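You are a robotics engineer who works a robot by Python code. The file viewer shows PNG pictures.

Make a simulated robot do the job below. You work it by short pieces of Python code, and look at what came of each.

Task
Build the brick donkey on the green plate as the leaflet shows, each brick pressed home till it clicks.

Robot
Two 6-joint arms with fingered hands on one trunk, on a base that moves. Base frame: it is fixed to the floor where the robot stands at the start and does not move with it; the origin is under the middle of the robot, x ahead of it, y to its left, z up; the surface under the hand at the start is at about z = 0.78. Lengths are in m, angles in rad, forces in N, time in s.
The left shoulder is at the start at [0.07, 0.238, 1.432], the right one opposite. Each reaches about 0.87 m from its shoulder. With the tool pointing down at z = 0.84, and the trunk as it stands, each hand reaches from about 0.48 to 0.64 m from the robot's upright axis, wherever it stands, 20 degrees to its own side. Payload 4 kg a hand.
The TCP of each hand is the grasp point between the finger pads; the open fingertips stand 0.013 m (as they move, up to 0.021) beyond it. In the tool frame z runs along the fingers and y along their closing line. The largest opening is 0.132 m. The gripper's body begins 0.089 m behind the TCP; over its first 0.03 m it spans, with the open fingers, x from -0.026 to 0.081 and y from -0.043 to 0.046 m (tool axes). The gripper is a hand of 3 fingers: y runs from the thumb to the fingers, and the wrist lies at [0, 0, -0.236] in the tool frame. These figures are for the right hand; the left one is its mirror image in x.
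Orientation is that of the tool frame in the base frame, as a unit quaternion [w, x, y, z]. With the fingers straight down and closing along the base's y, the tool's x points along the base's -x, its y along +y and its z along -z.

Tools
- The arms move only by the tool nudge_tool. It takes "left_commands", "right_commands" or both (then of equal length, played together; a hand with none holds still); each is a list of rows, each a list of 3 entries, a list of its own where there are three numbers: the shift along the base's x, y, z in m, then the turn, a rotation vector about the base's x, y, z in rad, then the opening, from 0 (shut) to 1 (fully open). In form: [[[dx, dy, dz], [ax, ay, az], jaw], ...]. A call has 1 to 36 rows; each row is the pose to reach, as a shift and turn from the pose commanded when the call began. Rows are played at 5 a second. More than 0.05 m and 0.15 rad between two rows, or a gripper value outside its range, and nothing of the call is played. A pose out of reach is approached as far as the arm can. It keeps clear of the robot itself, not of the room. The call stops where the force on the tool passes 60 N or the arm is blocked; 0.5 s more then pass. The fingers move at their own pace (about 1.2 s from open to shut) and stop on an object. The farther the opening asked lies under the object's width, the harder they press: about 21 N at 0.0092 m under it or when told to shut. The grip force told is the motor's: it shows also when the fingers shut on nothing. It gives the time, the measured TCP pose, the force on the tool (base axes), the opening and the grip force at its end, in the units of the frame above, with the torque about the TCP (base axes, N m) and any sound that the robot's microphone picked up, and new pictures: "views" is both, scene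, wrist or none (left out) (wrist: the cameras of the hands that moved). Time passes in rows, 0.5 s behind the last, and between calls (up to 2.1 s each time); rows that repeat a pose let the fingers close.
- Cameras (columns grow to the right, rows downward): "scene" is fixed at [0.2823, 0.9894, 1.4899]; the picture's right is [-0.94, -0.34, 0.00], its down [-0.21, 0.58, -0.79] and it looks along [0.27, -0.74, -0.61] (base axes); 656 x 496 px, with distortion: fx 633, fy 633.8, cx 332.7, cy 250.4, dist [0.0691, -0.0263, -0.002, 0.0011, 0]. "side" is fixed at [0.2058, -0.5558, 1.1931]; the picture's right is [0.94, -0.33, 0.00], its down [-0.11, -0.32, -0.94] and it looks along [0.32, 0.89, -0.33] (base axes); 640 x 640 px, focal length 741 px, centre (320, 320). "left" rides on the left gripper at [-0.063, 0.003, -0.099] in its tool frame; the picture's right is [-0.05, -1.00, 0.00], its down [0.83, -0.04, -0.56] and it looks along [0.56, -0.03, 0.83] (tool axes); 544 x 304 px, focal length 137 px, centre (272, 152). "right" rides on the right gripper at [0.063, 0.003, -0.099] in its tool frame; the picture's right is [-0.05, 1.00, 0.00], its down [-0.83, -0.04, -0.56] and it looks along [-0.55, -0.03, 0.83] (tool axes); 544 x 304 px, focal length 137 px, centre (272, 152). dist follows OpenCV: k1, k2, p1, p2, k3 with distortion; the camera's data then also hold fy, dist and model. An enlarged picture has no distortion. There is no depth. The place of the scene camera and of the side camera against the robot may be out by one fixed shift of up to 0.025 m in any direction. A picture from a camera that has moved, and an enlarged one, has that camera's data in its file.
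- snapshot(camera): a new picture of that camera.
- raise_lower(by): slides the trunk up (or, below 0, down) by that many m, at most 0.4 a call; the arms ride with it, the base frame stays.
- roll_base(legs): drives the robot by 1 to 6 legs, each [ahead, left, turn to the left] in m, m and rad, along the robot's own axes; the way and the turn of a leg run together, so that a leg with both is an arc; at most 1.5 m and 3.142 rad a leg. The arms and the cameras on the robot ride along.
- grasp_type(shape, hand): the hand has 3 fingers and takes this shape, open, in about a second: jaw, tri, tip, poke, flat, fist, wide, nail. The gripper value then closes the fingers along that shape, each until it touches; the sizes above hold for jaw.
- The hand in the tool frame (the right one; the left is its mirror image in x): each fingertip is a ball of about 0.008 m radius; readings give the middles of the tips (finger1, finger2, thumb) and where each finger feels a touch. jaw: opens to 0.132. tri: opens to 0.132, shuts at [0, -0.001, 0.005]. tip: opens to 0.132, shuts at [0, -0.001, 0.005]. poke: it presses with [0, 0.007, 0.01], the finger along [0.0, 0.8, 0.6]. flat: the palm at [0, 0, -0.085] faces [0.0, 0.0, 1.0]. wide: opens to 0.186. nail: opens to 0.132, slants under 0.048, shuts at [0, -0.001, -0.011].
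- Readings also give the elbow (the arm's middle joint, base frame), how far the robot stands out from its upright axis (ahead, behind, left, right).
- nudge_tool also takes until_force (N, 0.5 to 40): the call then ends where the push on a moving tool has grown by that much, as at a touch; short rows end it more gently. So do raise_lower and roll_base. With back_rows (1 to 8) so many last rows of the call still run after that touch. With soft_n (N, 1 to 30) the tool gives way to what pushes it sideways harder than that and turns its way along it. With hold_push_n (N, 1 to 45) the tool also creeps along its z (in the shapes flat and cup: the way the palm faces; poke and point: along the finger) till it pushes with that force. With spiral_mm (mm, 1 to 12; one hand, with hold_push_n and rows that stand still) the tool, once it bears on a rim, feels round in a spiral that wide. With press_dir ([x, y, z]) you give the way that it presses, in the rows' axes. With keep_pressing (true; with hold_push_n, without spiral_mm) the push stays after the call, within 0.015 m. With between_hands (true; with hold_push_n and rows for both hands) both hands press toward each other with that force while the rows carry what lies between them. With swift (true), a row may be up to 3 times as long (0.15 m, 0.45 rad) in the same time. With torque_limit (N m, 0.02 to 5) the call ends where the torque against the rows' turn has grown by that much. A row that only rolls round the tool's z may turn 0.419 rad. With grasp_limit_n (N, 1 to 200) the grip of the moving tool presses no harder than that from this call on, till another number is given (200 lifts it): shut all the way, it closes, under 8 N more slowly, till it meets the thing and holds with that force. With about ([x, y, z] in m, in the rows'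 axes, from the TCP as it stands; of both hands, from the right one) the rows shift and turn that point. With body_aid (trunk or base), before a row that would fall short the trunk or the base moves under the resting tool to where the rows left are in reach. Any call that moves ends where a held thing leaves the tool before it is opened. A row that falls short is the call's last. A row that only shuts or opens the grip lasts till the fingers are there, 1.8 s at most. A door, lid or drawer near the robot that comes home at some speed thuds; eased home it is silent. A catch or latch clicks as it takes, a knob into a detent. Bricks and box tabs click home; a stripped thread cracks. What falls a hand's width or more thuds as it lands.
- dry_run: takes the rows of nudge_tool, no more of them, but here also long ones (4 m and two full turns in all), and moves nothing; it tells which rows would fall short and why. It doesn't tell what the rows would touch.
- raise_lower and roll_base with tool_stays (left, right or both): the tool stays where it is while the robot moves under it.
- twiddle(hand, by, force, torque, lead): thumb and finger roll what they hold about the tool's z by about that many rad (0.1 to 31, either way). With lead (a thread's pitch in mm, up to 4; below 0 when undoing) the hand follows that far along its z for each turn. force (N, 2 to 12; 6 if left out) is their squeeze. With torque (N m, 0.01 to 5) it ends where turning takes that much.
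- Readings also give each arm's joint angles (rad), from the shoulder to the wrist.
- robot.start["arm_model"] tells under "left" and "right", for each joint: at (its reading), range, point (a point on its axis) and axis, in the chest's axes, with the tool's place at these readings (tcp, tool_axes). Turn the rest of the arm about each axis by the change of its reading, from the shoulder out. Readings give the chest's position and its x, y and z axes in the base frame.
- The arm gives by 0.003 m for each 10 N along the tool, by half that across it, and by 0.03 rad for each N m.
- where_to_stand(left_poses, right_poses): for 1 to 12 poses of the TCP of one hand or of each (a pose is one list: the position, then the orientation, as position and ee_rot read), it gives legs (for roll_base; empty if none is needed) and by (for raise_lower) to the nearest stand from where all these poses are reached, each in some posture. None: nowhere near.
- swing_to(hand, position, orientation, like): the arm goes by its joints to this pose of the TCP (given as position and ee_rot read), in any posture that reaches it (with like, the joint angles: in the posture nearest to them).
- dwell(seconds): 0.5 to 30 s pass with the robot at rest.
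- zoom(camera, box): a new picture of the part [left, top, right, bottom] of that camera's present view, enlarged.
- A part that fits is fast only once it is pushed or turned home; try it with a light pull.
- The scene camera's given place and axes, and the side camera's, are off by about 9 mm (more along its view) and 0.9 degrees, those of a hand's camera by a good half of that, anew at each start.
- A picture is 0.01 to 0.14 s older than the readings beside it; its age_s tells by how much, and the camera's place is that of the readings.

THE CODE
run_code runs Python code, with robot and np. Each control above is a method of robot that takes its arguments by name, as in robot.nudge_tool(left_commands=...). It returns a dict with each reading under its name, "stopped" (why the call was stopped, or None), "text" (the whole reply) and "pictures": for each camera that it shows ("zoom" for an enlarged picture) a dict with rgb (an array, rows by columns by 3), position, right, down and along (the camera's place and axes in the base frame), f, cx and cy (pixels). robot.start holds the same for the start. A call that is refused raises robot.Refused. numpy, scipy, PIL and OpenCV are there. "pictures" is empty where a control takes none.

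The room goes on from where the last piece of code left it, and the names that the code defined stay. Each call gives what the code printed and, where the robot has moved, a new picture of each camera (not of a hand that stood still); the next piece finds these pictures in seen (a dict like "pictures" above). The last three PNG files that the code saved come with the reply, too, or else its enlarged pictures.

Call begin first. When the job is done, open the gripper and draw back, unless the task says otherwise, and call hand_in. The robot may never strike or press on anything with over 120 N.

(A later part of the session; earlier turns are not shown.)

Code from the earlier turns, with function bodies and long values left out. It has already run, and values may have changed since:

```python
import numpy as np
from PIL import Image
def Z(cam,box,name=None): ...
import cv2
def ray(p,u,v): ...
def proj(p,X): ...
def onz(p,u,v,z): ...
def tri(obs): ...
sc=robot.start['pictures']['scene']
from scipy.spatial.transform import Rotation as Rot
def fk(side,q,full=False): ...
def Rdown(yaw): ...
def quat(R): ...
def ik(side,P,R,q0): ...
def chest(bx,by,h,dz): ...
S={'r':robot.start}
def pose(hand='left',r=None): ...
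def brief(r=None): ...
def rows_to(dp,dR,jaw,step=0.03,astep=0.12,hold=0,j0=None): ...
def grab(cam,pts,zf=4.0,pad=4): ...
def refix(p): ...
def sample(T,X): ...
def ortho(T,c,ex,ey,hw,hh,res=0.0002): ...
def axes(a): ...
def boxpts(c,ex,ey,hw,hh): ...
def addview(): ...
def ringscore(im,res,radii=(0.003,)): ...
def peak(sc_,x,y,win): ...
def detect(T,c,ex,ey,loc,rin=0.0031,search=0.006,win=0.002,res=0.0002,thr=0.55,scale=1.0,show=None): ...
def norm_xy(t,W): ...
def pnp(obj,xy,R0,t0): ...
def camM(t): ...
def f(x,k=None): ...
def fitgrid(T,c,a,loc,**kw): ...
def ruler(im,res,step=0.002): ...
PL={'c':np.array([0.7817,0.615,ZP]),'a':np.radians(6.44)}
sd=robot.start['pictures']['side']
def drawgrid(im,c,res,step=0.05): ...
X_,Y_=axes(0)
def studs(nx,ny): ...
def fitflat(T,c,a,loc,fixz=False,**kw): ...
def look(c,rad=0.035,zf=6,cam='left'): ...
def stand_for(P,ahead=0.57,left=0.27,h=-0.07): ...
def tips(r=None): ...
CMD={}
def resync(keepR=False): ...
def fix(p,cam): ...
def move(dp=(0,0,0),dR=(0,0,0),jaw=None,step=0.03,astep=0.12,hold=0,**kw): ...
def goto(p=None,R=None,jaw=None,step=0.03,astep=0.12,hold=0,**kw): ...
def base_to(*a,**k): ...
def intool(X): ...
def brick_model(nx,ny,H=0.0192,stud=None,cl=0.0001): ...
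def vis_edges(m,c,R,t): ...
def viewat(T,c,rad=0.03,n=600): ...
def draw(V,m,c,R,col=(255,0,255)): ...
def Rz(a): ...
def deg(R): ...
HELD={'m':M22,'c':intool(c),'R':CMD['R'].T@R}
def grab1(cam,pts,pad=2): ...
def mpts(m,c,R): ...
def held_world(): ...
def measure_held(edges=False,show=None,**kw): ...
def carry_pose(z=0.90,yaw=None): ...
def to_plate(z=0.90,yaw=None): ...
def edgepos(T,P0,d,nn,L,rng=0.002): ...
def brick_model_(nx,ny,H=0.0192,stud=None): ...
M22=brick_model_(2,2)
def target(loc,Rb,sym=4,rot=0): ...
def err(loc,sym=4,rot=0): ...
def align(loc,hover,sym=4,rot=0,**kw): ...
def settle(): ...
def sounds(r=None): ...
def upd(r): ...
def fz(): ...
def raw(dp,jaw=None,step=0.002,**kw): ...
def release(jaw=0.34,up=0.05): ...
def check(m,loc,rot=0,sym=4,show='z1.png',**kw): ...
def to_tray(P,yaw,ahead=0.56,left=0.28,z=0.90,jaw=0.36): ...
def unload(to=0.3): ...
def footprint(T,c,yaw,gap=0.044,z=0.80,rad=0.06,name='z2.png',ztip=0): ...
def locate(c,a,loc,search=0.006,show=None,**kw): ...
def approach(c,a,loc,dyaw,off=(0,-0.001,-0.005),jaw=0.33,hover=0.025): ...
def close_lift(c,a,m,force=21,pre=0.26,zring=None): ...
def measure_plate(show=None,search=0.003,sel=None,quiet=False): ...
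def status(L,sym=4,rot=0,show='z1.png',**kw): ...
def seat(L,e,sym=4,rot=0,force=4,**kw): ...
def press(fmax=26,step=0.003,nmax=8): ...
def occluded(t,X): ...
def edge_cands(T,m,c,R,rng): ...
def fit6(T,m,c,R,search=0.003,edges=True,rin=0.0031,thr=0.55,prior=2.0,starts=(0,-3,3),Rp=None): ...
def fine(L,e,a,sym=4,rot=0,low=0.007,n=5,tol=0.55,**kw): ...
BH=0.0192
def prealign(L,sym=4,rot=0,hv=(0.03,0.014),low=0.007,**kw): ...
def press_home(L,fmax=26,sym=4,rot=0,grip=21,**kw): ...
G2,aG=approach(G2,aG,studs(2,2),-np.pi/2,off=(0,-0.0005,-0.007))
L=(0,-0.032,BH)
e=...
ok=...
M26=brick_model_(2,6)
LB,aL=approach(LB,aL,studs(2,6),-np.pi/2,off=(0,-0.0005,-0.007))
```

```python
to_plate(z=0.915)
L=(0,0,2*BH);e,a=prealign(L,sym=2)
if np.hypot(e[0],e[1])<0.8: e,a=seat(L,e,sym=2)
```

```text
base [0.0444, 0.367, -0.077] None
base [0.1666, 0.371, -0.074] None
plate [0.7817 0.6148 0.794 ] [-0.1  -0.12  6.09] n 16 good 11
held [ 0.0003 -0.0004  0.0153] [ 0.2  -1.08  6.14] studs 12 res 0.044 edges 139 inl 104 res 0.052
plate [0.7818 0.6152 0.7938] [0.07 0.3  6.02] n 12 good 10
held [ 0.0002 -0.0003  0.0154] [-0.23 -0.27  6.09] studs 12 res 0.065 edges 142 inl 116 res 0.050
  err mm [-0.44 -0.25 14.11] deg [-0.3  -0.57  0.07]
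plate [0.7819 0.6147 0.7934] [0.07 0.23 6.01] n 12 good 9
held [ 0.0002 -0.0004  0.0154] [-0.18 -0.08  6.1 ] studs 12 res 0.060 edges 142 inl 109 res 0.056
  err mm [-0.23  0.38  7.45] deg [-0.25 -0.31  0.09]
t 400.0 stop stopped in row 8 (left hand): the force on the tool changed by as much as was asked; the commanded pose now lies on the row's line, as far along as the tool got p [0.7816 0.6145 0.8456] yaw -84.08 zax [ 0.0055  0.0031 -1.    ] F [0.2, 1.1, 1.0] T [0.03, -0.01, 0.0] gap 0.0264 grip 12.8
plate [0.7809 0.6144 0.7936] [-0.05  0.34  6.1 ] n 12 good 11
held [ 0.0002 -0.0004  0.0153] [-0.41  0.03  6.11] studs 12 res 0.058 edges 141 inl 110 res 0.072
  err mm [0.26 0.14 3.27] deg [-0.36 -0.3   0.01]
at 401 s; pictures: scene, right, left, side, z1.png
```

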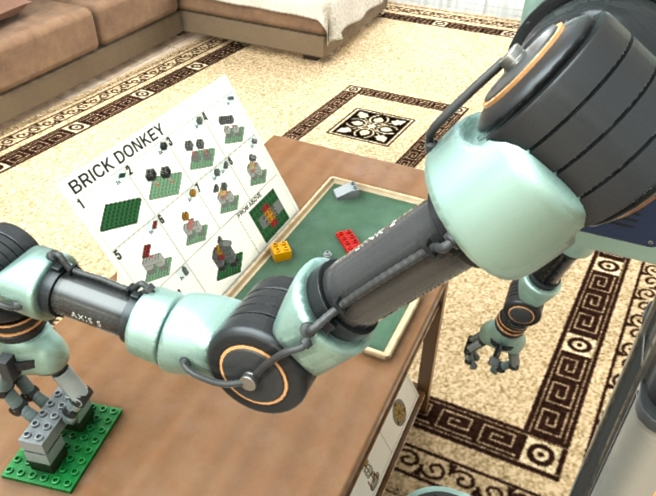

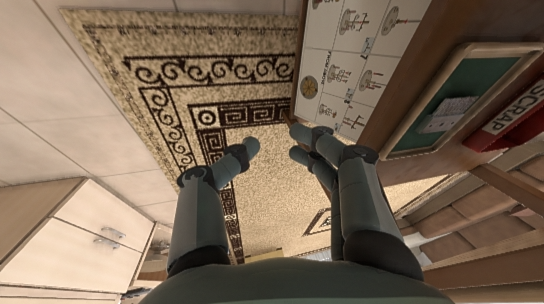

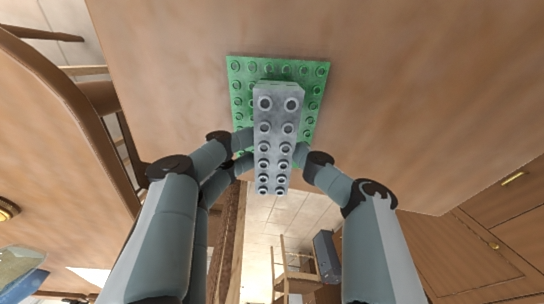

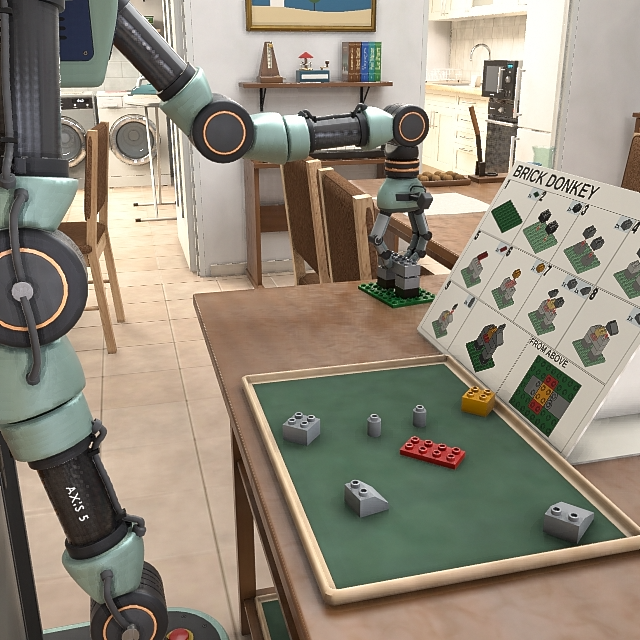

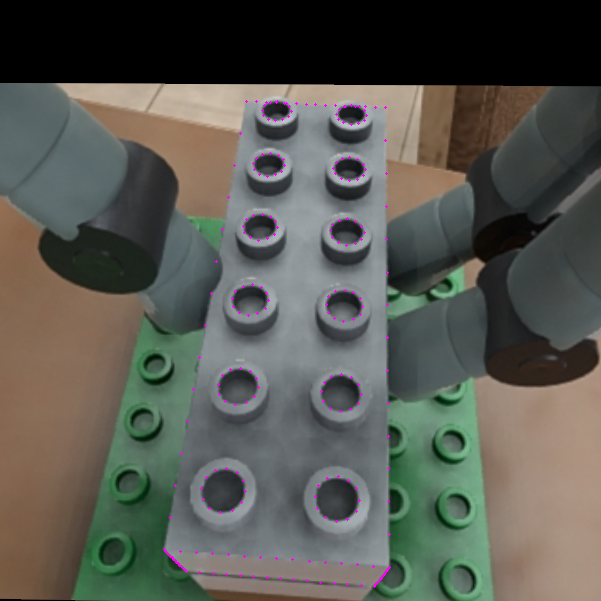

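```python
raw((0,0,-0.006),step=0.001);print(fz())
raw((0,0,0),jaw=0.0,grasp_limit_n=21)
ok=press(30);print('clicked',ok);brief();tips();e,a=status(L,2)
```

```text
[-1.96  1.1  10.18]
  press F [-2.24  0.58 12.96] z 0.8449
  press F [-2.67  1.23 17.63] z 0.8441
  press F [-3.27  0.3  17.65] z 0.8422
>>> 407.7 heard: click
  press F [-3.66  0.62 22.98] z 0.8411
clicked True
t 408.2 stop None p [0.7817 0.6143 0.8411] yaw -84.08 zax [ 0.007   0.0018 -1.    ] F [-3.7, 0.8, 22.2] T [-0.08, 0.03, 0.03] gap 0.0288 grip 20.7
tips [[-0.0114, 0.0197, 0.0032], [0.0115, 0.0202, 0.004], [-0.0001, -0.0216, 0.0029]] ['left_touch: [[-0.012, 0.0153, 0.0041], [0.0124, 0.0143, 0.0039], [-0.0003, -0.0167, 0.0032]]']
plate [0.7804 0.6145 0.7939] [0.03 0.33 6.08] n 13 good 11
held [ 0.0003 -0.0011  0.0126] [-0.34  0.85  6.14] studs 12 res 0.049 edges 128 inl 97 res 0.072
  err mm [ 0.37  0.13 -0.13] deg [-0.37  0.51  0.06]
at 408 s; pictures: scene, left, side, z1.png
```

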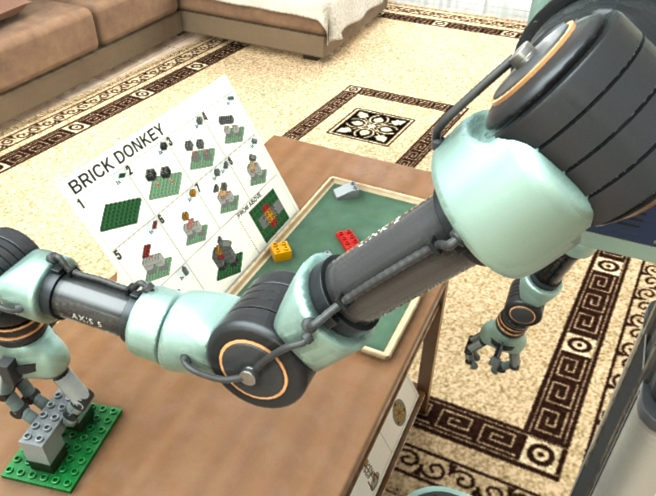

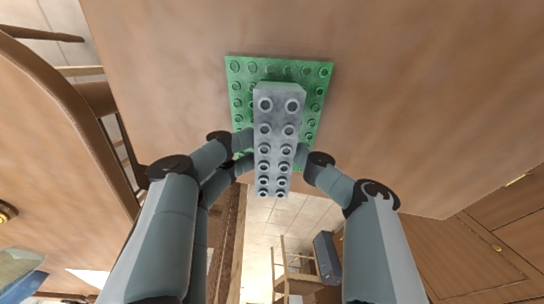

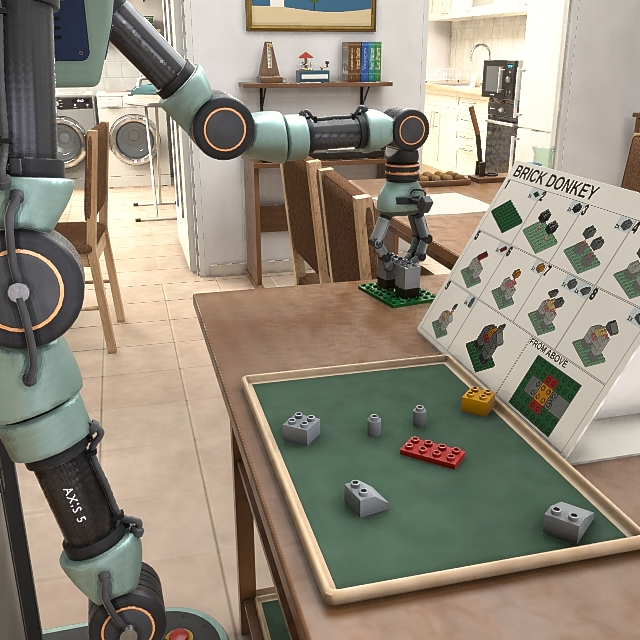

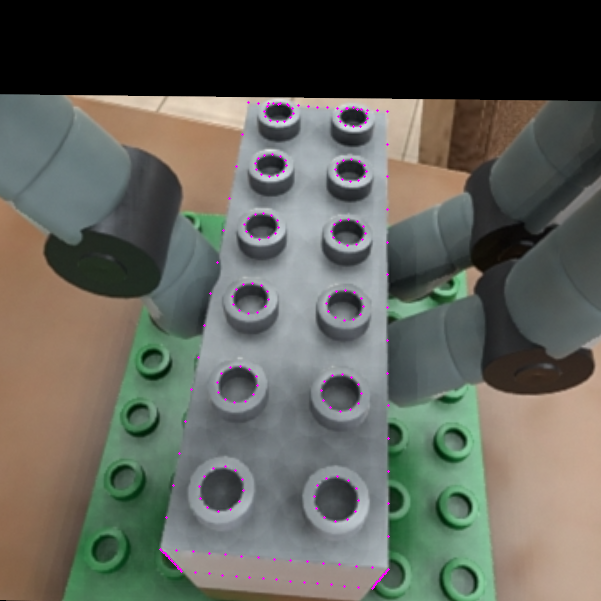

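```python
ok=press(28,nmax=2)
release();measure_plate();check(M26,L,show='z3.png')
goto(PL['c']+[-0.075,0.0,0.12],Rdown(PL['a']-np.pi/2),jaw=0.6)
def photo(name='z1.png',zc=0.04,r=42):
    c=PL['c']+[0,0,zc]
    u,v=proj(sd,c);A=Z('side',[u-53,v-53,u+53,v+53])['rgb']
    u,v=proj(sc,c);u=max(u,80);v=min(v,435);B=Z('scene',[u-80,v-60,u+80,v+60])['rgb']
    B=np.vstack([B,np.zeros((640-B.shape[0],B.shape[1],3),np.uint8)])
    Image.fromarray(np.hstack([A,B])).save(name)
goto(PL['c']+[-0.11,0.0,0.09],Rdown(PL['a']-np.pi),jaw=0.6);settle();resync();photo()
measure_plate(search=0.005)
T=grab1('left',boxpts(PL['c'],*axes(PL['a']),0.03,0.06)+boxpts(PL['c']+[0,0,0.065],*axes(PL['a']),0.02,0.055))
Image.fromarray(ortho(T,PL['c']+PL['R']@[-0.016,0,0.028],-PL['R'][:,1],PL['R'][:,2],0.06,0.042,0.00015)).save('z2.png')
```

```text
press F [-4.76  0.73 26.26] z 0.8407
  press F [-5.03  0.82 29.09] z 0.8388
unloaded [ 0.41 -1.09  2.34]
t 418.2 stop None p [0.7802 0.6143 0.8413] yaw -84.16 zax [ 0.  0. -1.] F [-0.6, -0.3, 0.3] T [-0.03, 0.02, -0.03] gap 0.0456 grip 0.1
plate [0.7798 0.615  0.7938] [-0.14 -0.09  5.96] n 26 good 22
placed err [ 0.27 -0.16  0.24] [-0.16  0.32 -0.  ] studs 12 res 0.031 edges 114 inl 90 res 0.100
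plate [0.781  0.6157 0.7942] [0.02 0.06 5.95] n 23 good 22
at 425 s; pictures: scene, left, side, z3.png, z1.png, z2.png
```

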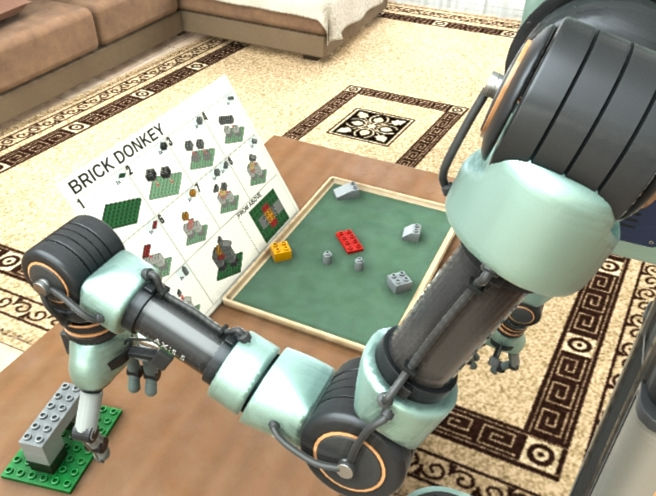

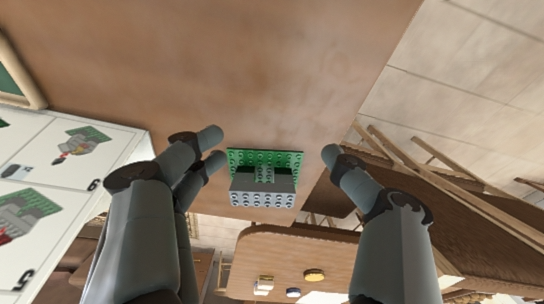

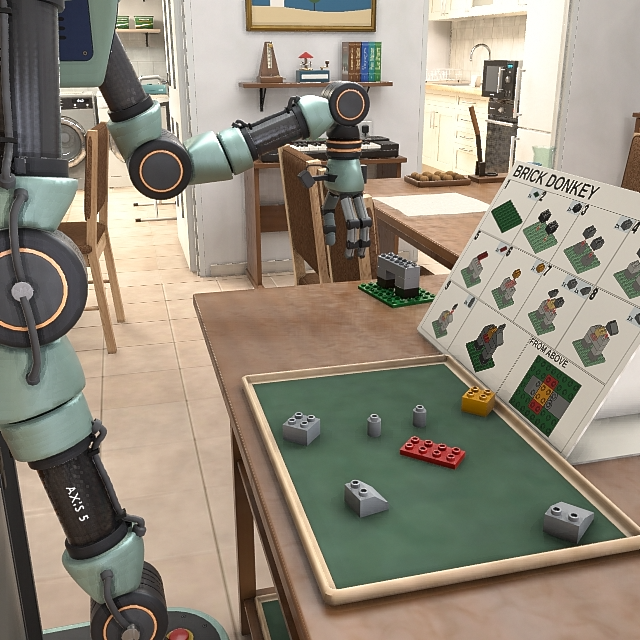

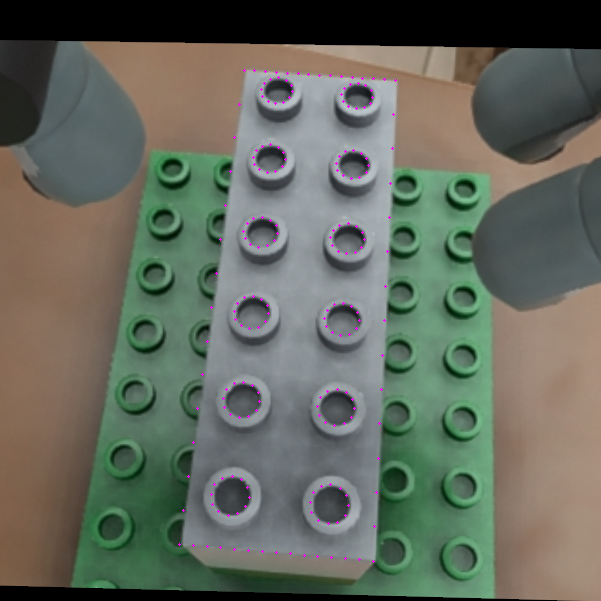

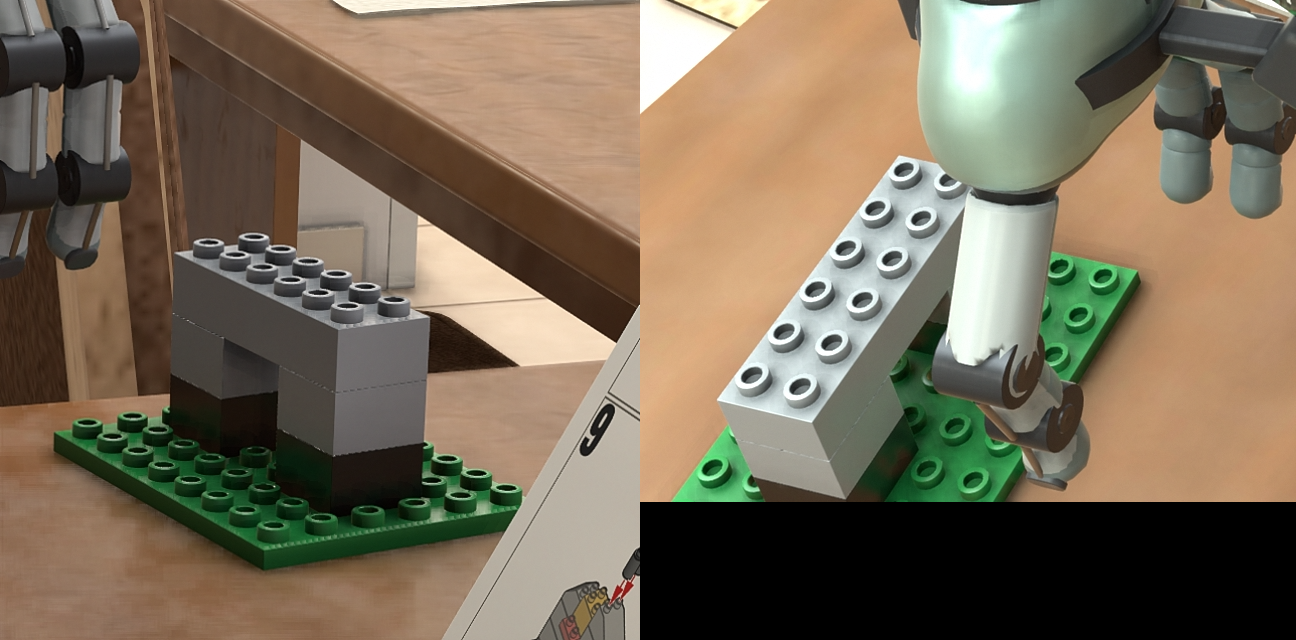

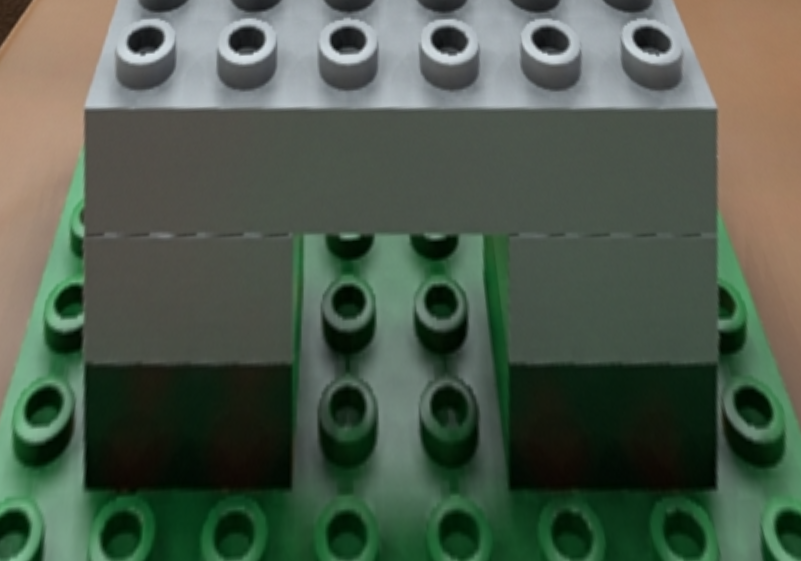

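```python
RP=np.array([0.566,0.069,0.799]);aR=np.radians(40.2);M24=brick_model_(2,4,H=0.0064)
to_tray(RP,aR-np.pi,0.56,0.27,z=0.915,jaw=0.58)
goto(RP+[0,0,0.045],Rdown(aR-np.pi));RP,aR=locate(RP,aR,studs(2,4),0.007)
T=look(RP,0.055,4);footprint(T,RP,aR-np.pi,gap=0.076,z=0.797,rad=0.07)
T=grab1('left',mpts(M24,RP-[0,0,0.0105],Rz(aR)),pad=4)
c,R=fit6(T,M24,RP-[0,0,0.0105],Rz(aR));print(c,deg(R),S['fit'])
Image.fromarray(draw(viewat(T,c,0.045),M24,c,R)).save('z1.png')
print(S['r']['left_fingertips'],S['r']['left_finger_gap'])
```

```text
!! off command [ 0.0001  0.0009 -0.005 ] [ 0.0018 -0.0009  0.0027]
base [0.0029, 0.3707, -0.077] None
base [-0.0108, -0.1537, -0.068] None
loc [0.5639 0.0684 0.8013] 40.4 8 0.062 in tool [-0.002  -0.0009  0.0427]
[0.5639 0.0684 0.7912] [-0.17  0.46 40.04] studs 8 res 0.090 edges 118 inl 113 res 0.007
[[-0.0124, 0.0461, 0.0051], [0.0122, 0.0472, 0.0049], [0.0, -0.0466, 0.0045]] 0.0776
at 437 s; pictures: scene, right, left, side, z2.png, z1.png
```

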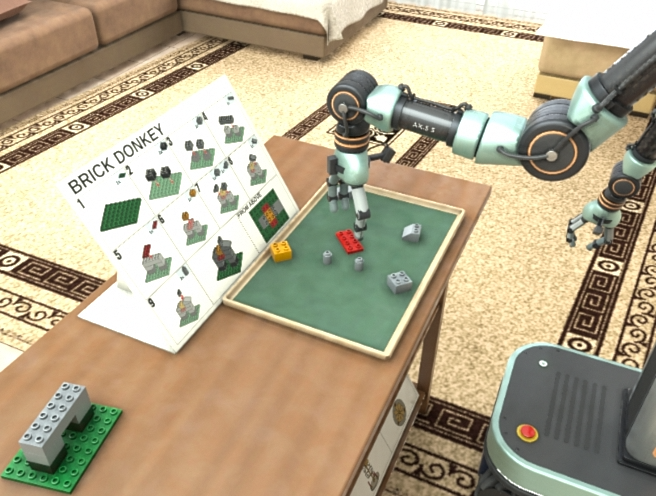

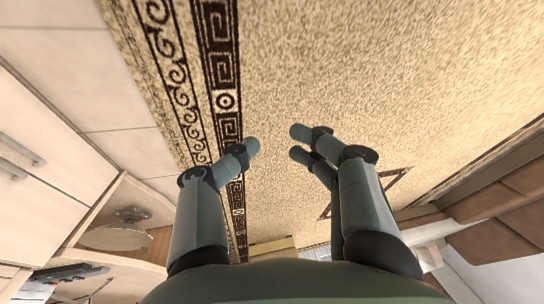

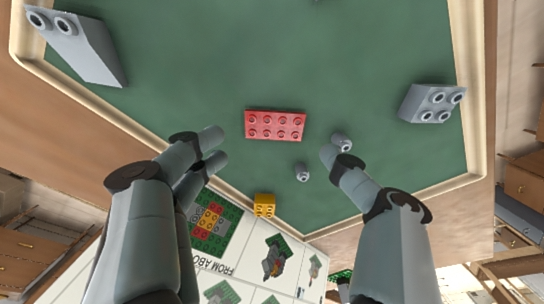

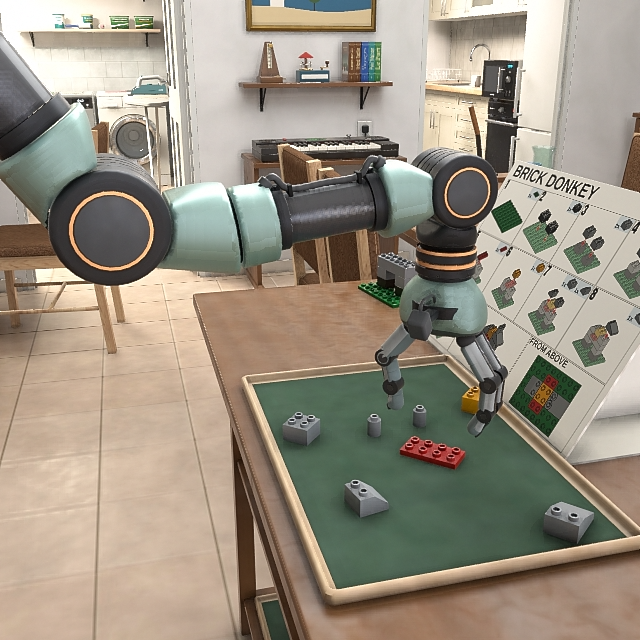

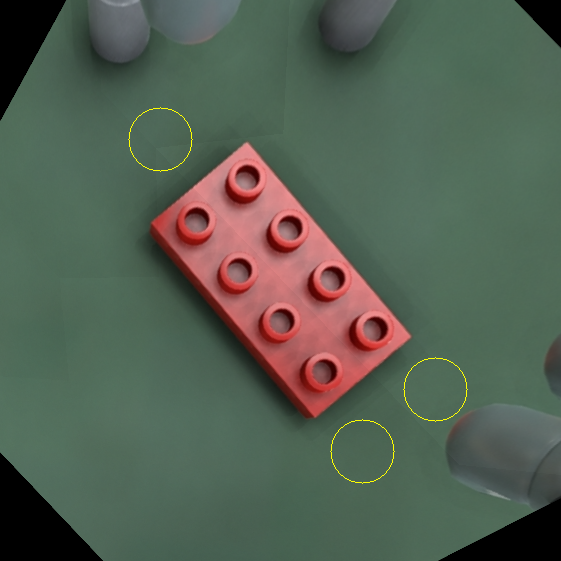

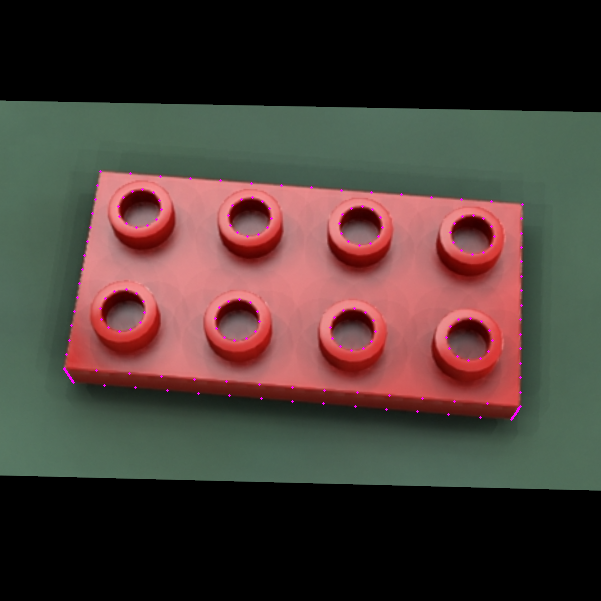

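```python
def Rgrip(yaw,tilt):
    R=Rdown(yaw);return Rot.from_rotvec(np.cross(R[:,1],[0,0,1.])*np.radians(tilt)).as_matrix()@R
R=Rgrip(aR-np.pi,1.0)
goto(RP+[0,0,0.022],R,jaw=0.56);RP,aR=locate(RP,aR,studs(2,4),0.005)
R=Rgrip(aR-np.pi,1.0);goto(RP+[0,0,0.008],R,step=0.004,until_force=3);brief();RP,aR=locate(RP,aR,studs(2,4),0.003)
d=RP-CMD['p'];move((d[0]*0.7,d[1]*0.7,-0.010),step=0.001,until_force=3.5);brief();tips();print(fz());RP,aR=locate(RP,aR,studs(2,4),0.003)
u,v=proj(sd,RP);Z('side',[u-53,v-63,u+53,v+43],'z2.png');Z('left',[195,110,355,200],'z1.png');
```

```text
loc [0.5644 0.0702 0.8003] 40.4 8 0.076 in tool [ 0.0016 -0.0014  0.023 ]
t 439.4 stop None p [0.5639 0.0723 0.8054] yaw -139.51 zax [ 0.0079 -0.0099 -0.9999] F [0.7, 0.0, 0.8] T [0.01, 0.0, -0.01] gap 0.0731 grip 0.2
loc [0.565  0.0688 0.8004] 40.4 8 0.102 in tool [-0.0005  0.0013  0.0079]
t 442.5 stop None p [0.5659 0.0708 0.7991] yaw -139.50 zax [ 0.0098 -0.0092 -0.9999] F [-0.4, 1.4, 3.0] T [0.06, 0.05, -0.01] gap 0.0733 grip 0.0
tips [[-0.0121, 0.0449, 0.0047], [0.0122, 0.0453, 0.005], [-0.0007, -0.0467, 0.0043]] ['left_touch: [-, [0.0108, 0.0461, 0.0139], [-0.0013, -0.0515, 0.0133]]']
[0.17 1.1  3.41]
loc [0.5642 0.0693 0.798 ] 40.5 8 0.115 in tool [-0.0005 -0.0004  0.0003]
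at 444 s; pictures: scene, left, side, z2.png, z1.png
```

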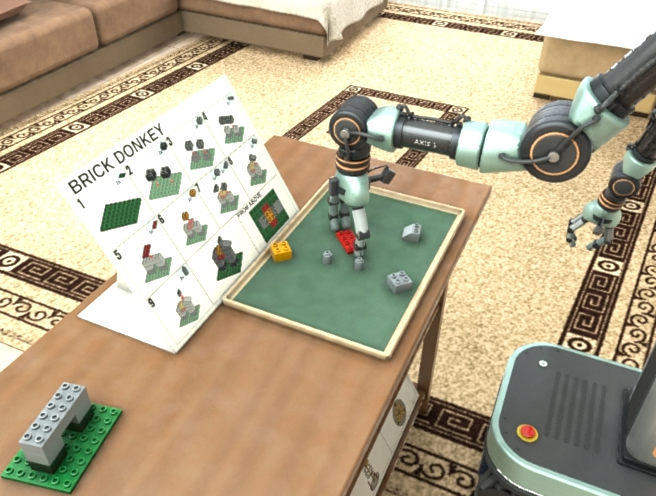

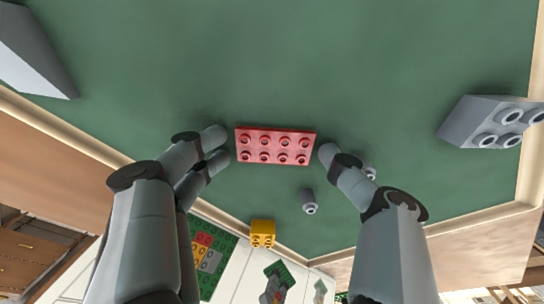

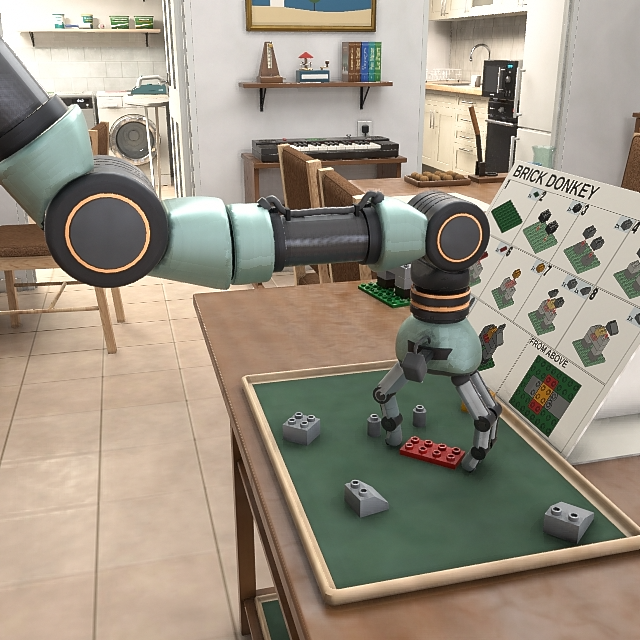

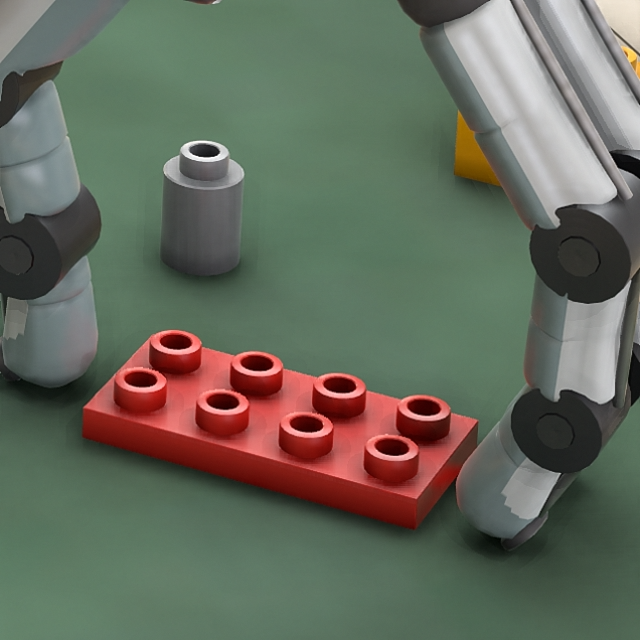

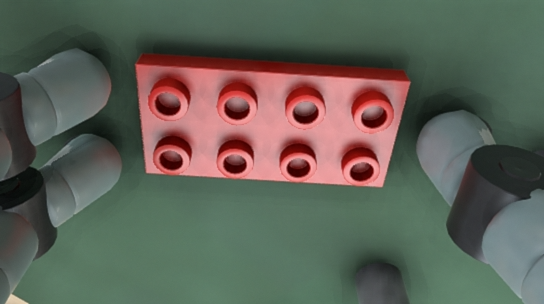

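```python
move(jaw=0.0,hold=3,grasp_limit_n=7,hold_push_n=3);brief();tips()
HELD.update(m=M24,c=np.array([-0.0005,-0.0004,0.0108]),R=CMD['R'].T@Rz(aR))
measure_held(edges=True,show='z1.png')
u,v=proj(sd,RP);Z('side',[u-53,v-63,u+53,v+43],'z2.png')
move((0,0,0.008),step=0.002);settle();brief();tips();measure_held(edges=True,show='z1.png')
Z('side',[u-53,v-63,u+53,v+43],'z3.png');
```

```text
t 445.1 stop None p [0.5645 0.0702 0.8001] yaw -139.61 zax [ 0.0098 -0.0092 -0.9999] F [-0.7, 0.3, 3.7] T [-0.01, 0.04, 0.02] gap 0.0578 grip 4.8
tips [[-0.0123, 0.0353, 0.0045], [0.0123, 0.0354, 0.0049], [0.0002, -0.0405, 0.0034]] ['left_touch: [[-0.0127, 0.0293, 0.0088], [0.0103, 0.0307, 0.0088], [0.0004, -0.0343, 0.0085]]']
held [-0.     -0.0025  0.011 ] [-0.08  0.37 40.05] studs 8 res 0.097 edges 99 inl 98 res 0.007
t 446.9 stop None p [0.5651 0.0691 0.8073] yaw -139.61 zax [ 0.0086 -0.0118 -0.9999] F [0.0, 0.5, 3.2] T [-0.05, -0.01, -0.02] gap 0.0401 grip 7.0
tips [[-0.0114, 0.0259, 0.0045], [0.0116, 0.0262, 0.0048], [0.0006, -0.0297, 0.0031]] ['left_touch: [[-0.0103, 0.024, 0.0126], [0.0075, 0.0247, 0.0129], [-0.003, -0.0302, 0.0129]]']
held [-0.0001 -0.0039  0.0188] [ 0.31  0.25 40.36] studs 5 res 0.154 edges 88 inl 85 res 0.031
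at 447 s; pictures: scene, left, side, z2.png, z1.png, z3.png
```

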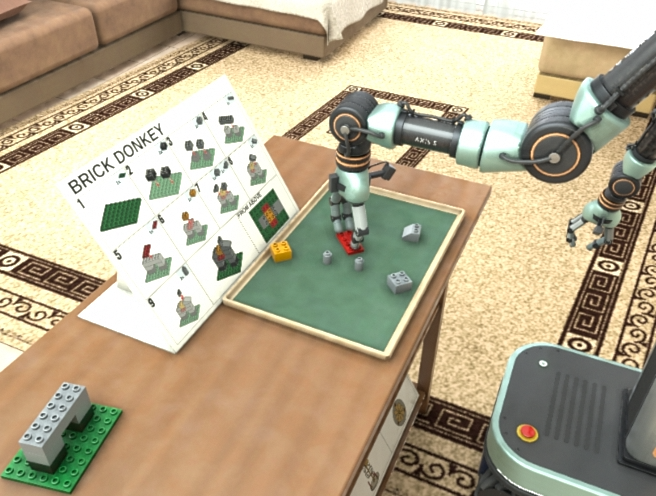

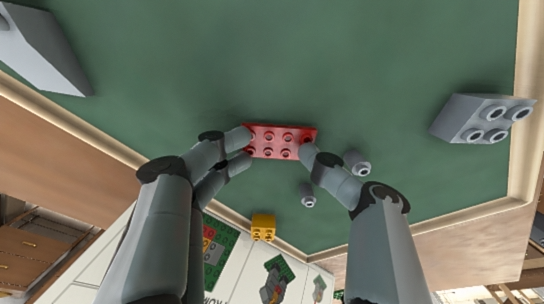

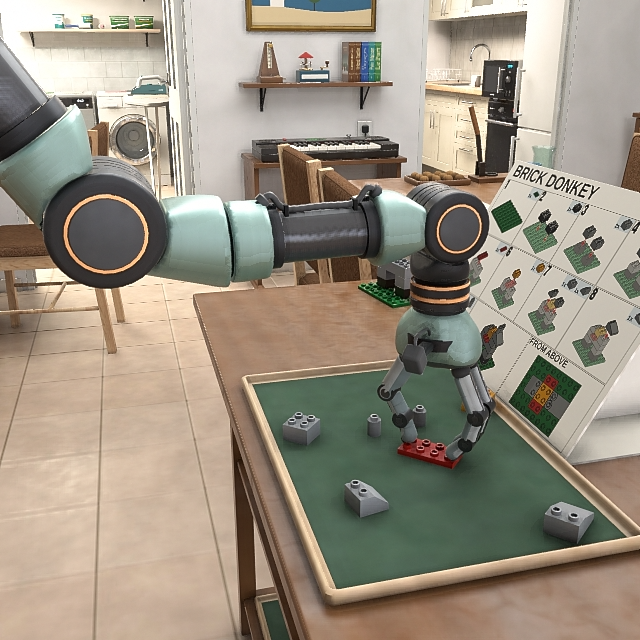

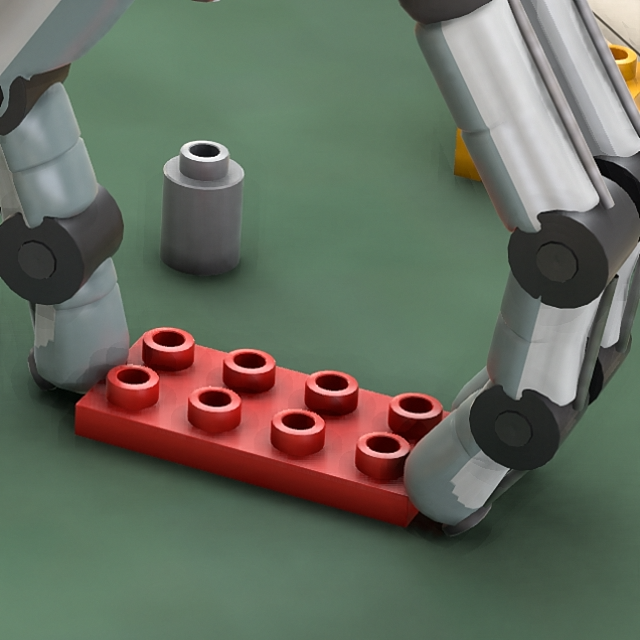

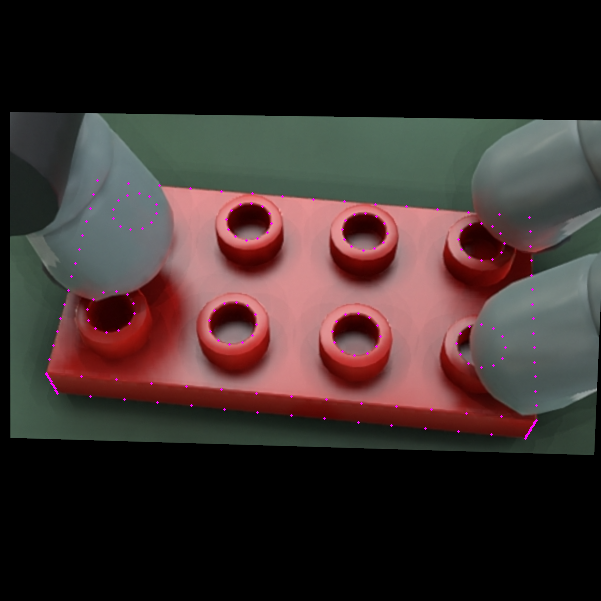

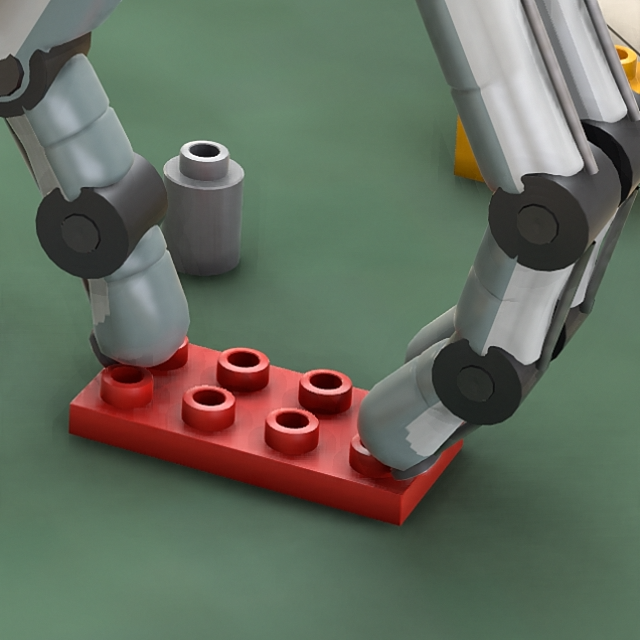

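```python
move((0,0,0.002),jaw=0.56,hold=1,grasp_limit_n=200);move((0,0,0.04),step=0.01);settle();resync()
RP,aR=locate(RP+[-0.002,0.002,0],aR,studs(2,4),0.006)
upd(robot.grasp_type(shape='nail',hand='left'))
ims=[]
for j in (0.58,0.48,0.33,0.22):
    move(jaw=j,hold=2);r=S['r'];print(j,r['left_finger_gap'],r['left_fingertips'])
    u,v=proj(sd,CMD['p']+[0,0,0.02]);ims.append(Z('side',[u-64,v-64,u+64,v+64])['rgb'][140:520])
Image.fromarray(np.vstack([np.hstack(ims[:2]),np.hstack(ims[2:])])).save('z1.png')
```

```text
loc [0.56   0.0768 0.7985] 40.7 6 0.071 in tool [ 0.0006 -0.0105  0.0501]
0.58 0.0758 [[-0.0113, 0.0451, 0.0055], [0.0128, 0.045, 0.0051], [0.0005, -0.0472, 0.0046]]
0.48 0.0649 [[-0.0126, 0.0344, 0.0002], [0.0125, 0.0342, 0.0005], [0.0003, -0.0336, -0.0005]]
0.33 0.0422 [[-0.0123, 0.0292, -0.0117], [0.0127, 0.0291, -0.0114], [0.0, -0.0315, -0.0113]]
0.22 0.0286 [[-0.0121, 0.0218, -0.0103], [0.012, 0.0219, -0.0123], [-0.0003, -0.0241, -0.0124]]
at 458 s; pictures: scene, left, side, z1.png
```

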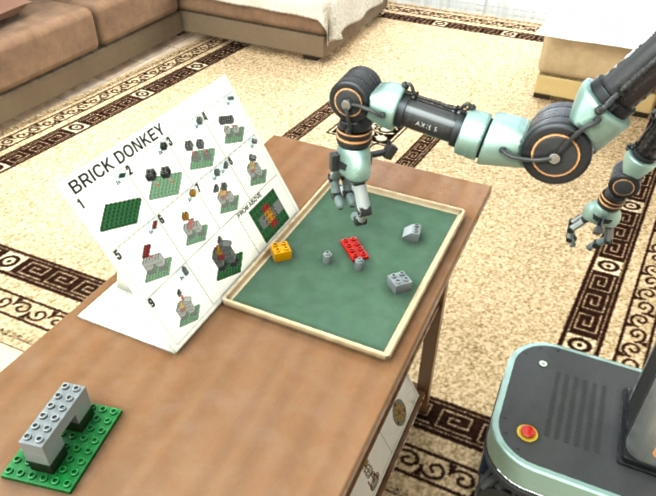

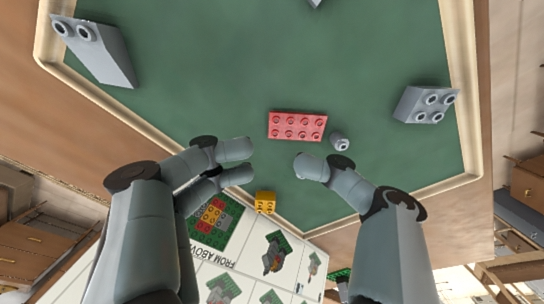

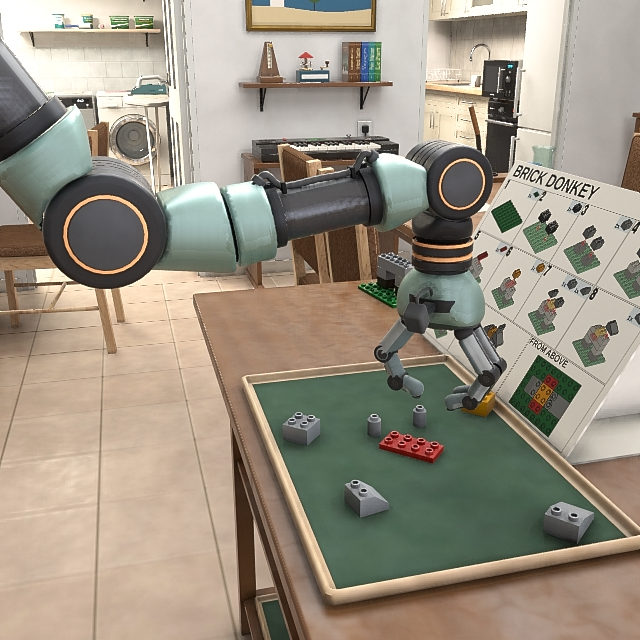

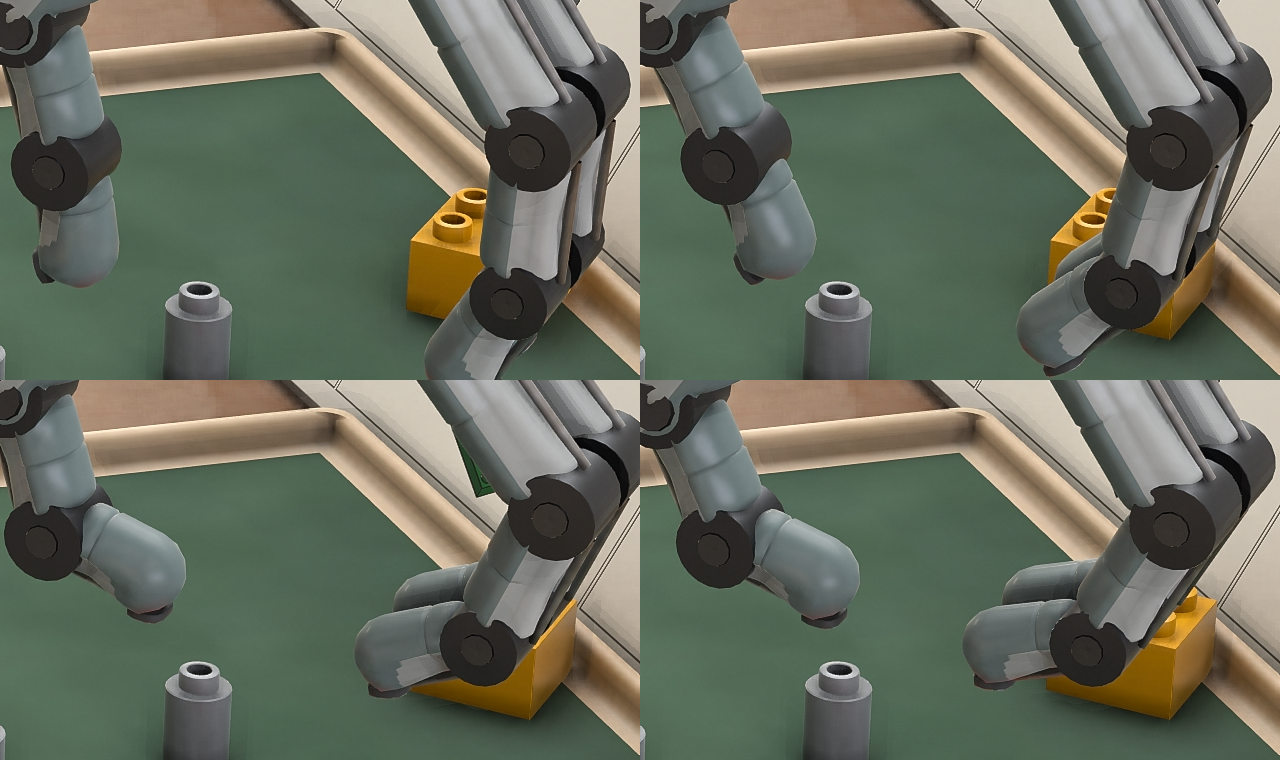

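```python
RP=RP+0.016*axes(aR)[1];RP[2]=0.799
move(jaw=0.33);goto(RP+[0,0,0.045],Rdown(aR-np.pi));RP,aR=locate(RP,aR,studs(2,4),0.006)
YAW=aR+np.pi/2
goto(RP+[0,0,0.04],Rdown(YAW));RP,aR=locate(RP,aR,studs(2,4),0.006)
T=look(RP,0.075,3.5)
Pg=RP-0.008*axes(aR)[1]
c0=np.array([RP[0],RP[1],0.80]);im=ortho(T,c0,X_,Y_,0.09,0.09,0.0003);n=(im.shape[0]-1)/2;R=Rdown(YAW)
for x,sg in ((0.012,1),(-0.012,1),(0,-1)):
    for y,r_ in ((0.029,0.008),(0.042,0.008),(0.055,0.010)):
        d=Pg-c0+R@np.array([x,sg*y,0]);cv2.circle(im,(int(n+d[0]/0.0003),int(n-d[1]/0.0003)),int(r_/0.0003),(255,255,0),1)
Image.fromarray(im).save('z1.png');print(S['r']['left_joint angles'])
```

```text
loc [0.5489 0.089  0.7982] 40.9 8 0.067 in tool [-0.0004 -0.0005  0.0458]
loc [0.5499 0.0889 0.7995] 40.2 8 0.018 in tool [ 0.0007 -0.0007  0.0386]
[0.401, 0.096, 0.0, 1.314, 0.091, -1.721, -2.379]
at 464 s; pictures: scene, left, side, z1.png
```

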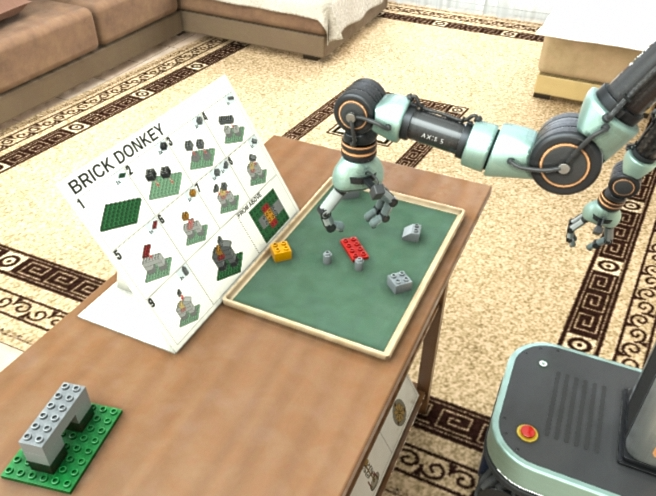

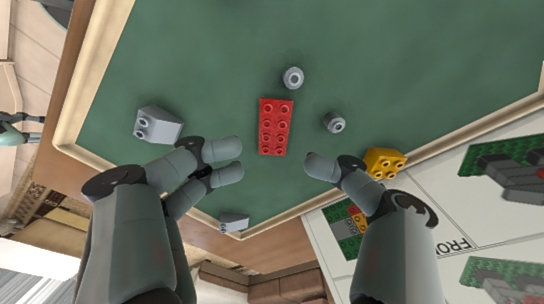

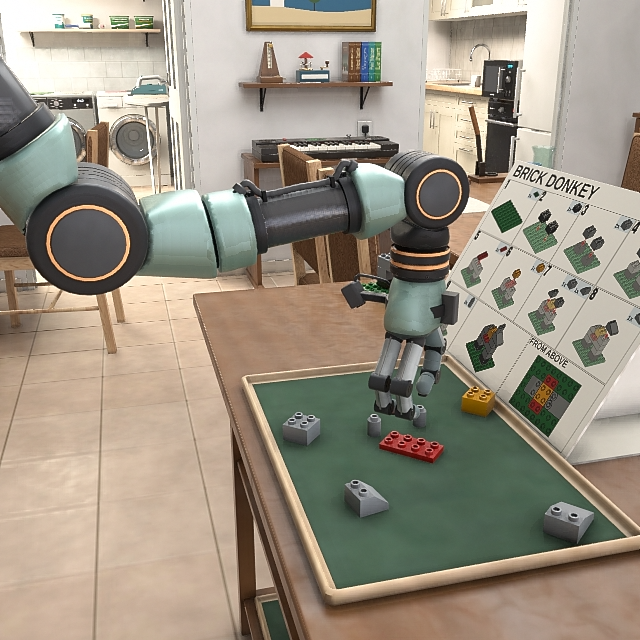

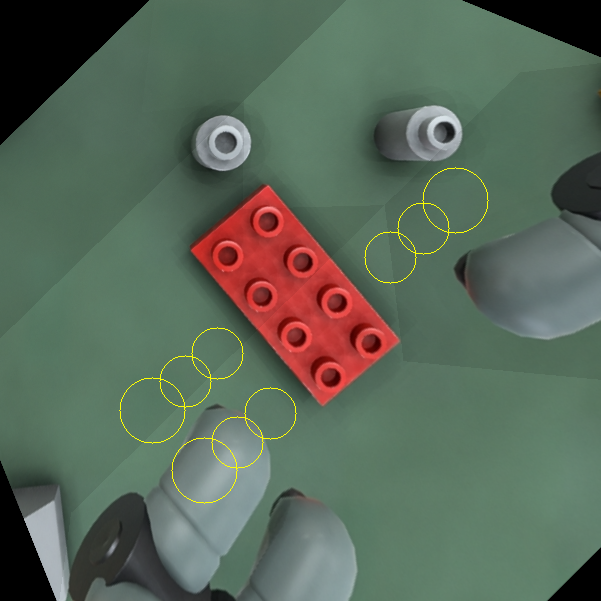

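```python
def offc(): return RP-0.008*axes(aR)[1]
goto(offc()+[0,0,0.018],Rdown(aR+np.pi/2),step=0.008);RP,aR=locate(RP,aR,studs(2,4),0.004)
goto(offc()+[0,0,0.003],Rdown(aR+np.pi/2),step=0.004,until_force=2.5);brief();RP,aR=locate(RP,aR,studs(2,4),0.003)
d=offc()-CMD['p'];move((d[0]*0.7,d[1]*0.7,-0.02),step=0.0012,until_force=3);brief();tips();print(fz());RP,aR=locate(RP,aR,studs(2,4),0.003)
u,v=proj(sd,RP);Z('side',[u-53,v-63,u+53,v+43],'z2.png');Z('left',[195,100,355,190],'z1.png');
```

```text
loc [0.5504 0.0894 0.7996] 40.5 8 0.036 in tool [-0.008  -0.0007  0.0179]
t 467.5 stop None p [0.5547 0.085  0.8006] yaw 130.71 zax [-0.001   0.0027 -1.    ] F [0.7, 0.2, 0.2] T [0.02, 0.03, 0.02] gap 0.0413 grip 0.0
loc [0.5502 0.0887 0.7999] 40.3 8 0.035 in tool [-0.0077  0.0007  0.0027]
t 471.8 stop None p [0.5554 0.0837 0.7824] yaw 130.71 zax [-0.001   0.0027 -1.    ] F [-0.4, 0.0, 1.8] T [-0.05, 0.01, -0.02] gap 0.0416 grip 0.1
tips [[-0.0115, 0.0299, -0.011], [0.0116, 0.03, -0.011], [-0.0002, -0.0306, -0.0109]] ['left_touch: [-, [0.0117, 0.0264, -0.0025], [0.0008, -0.0262, -0.0015]]']
[-1.29  0.61  2.71]
loc [0.55   0.0891 0.7992] 40.2 8 0.031 in tool [-0.0083  0.     -0.0166]
at 473 s; pictures: scene, left, side, z2.png, z1.png
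```

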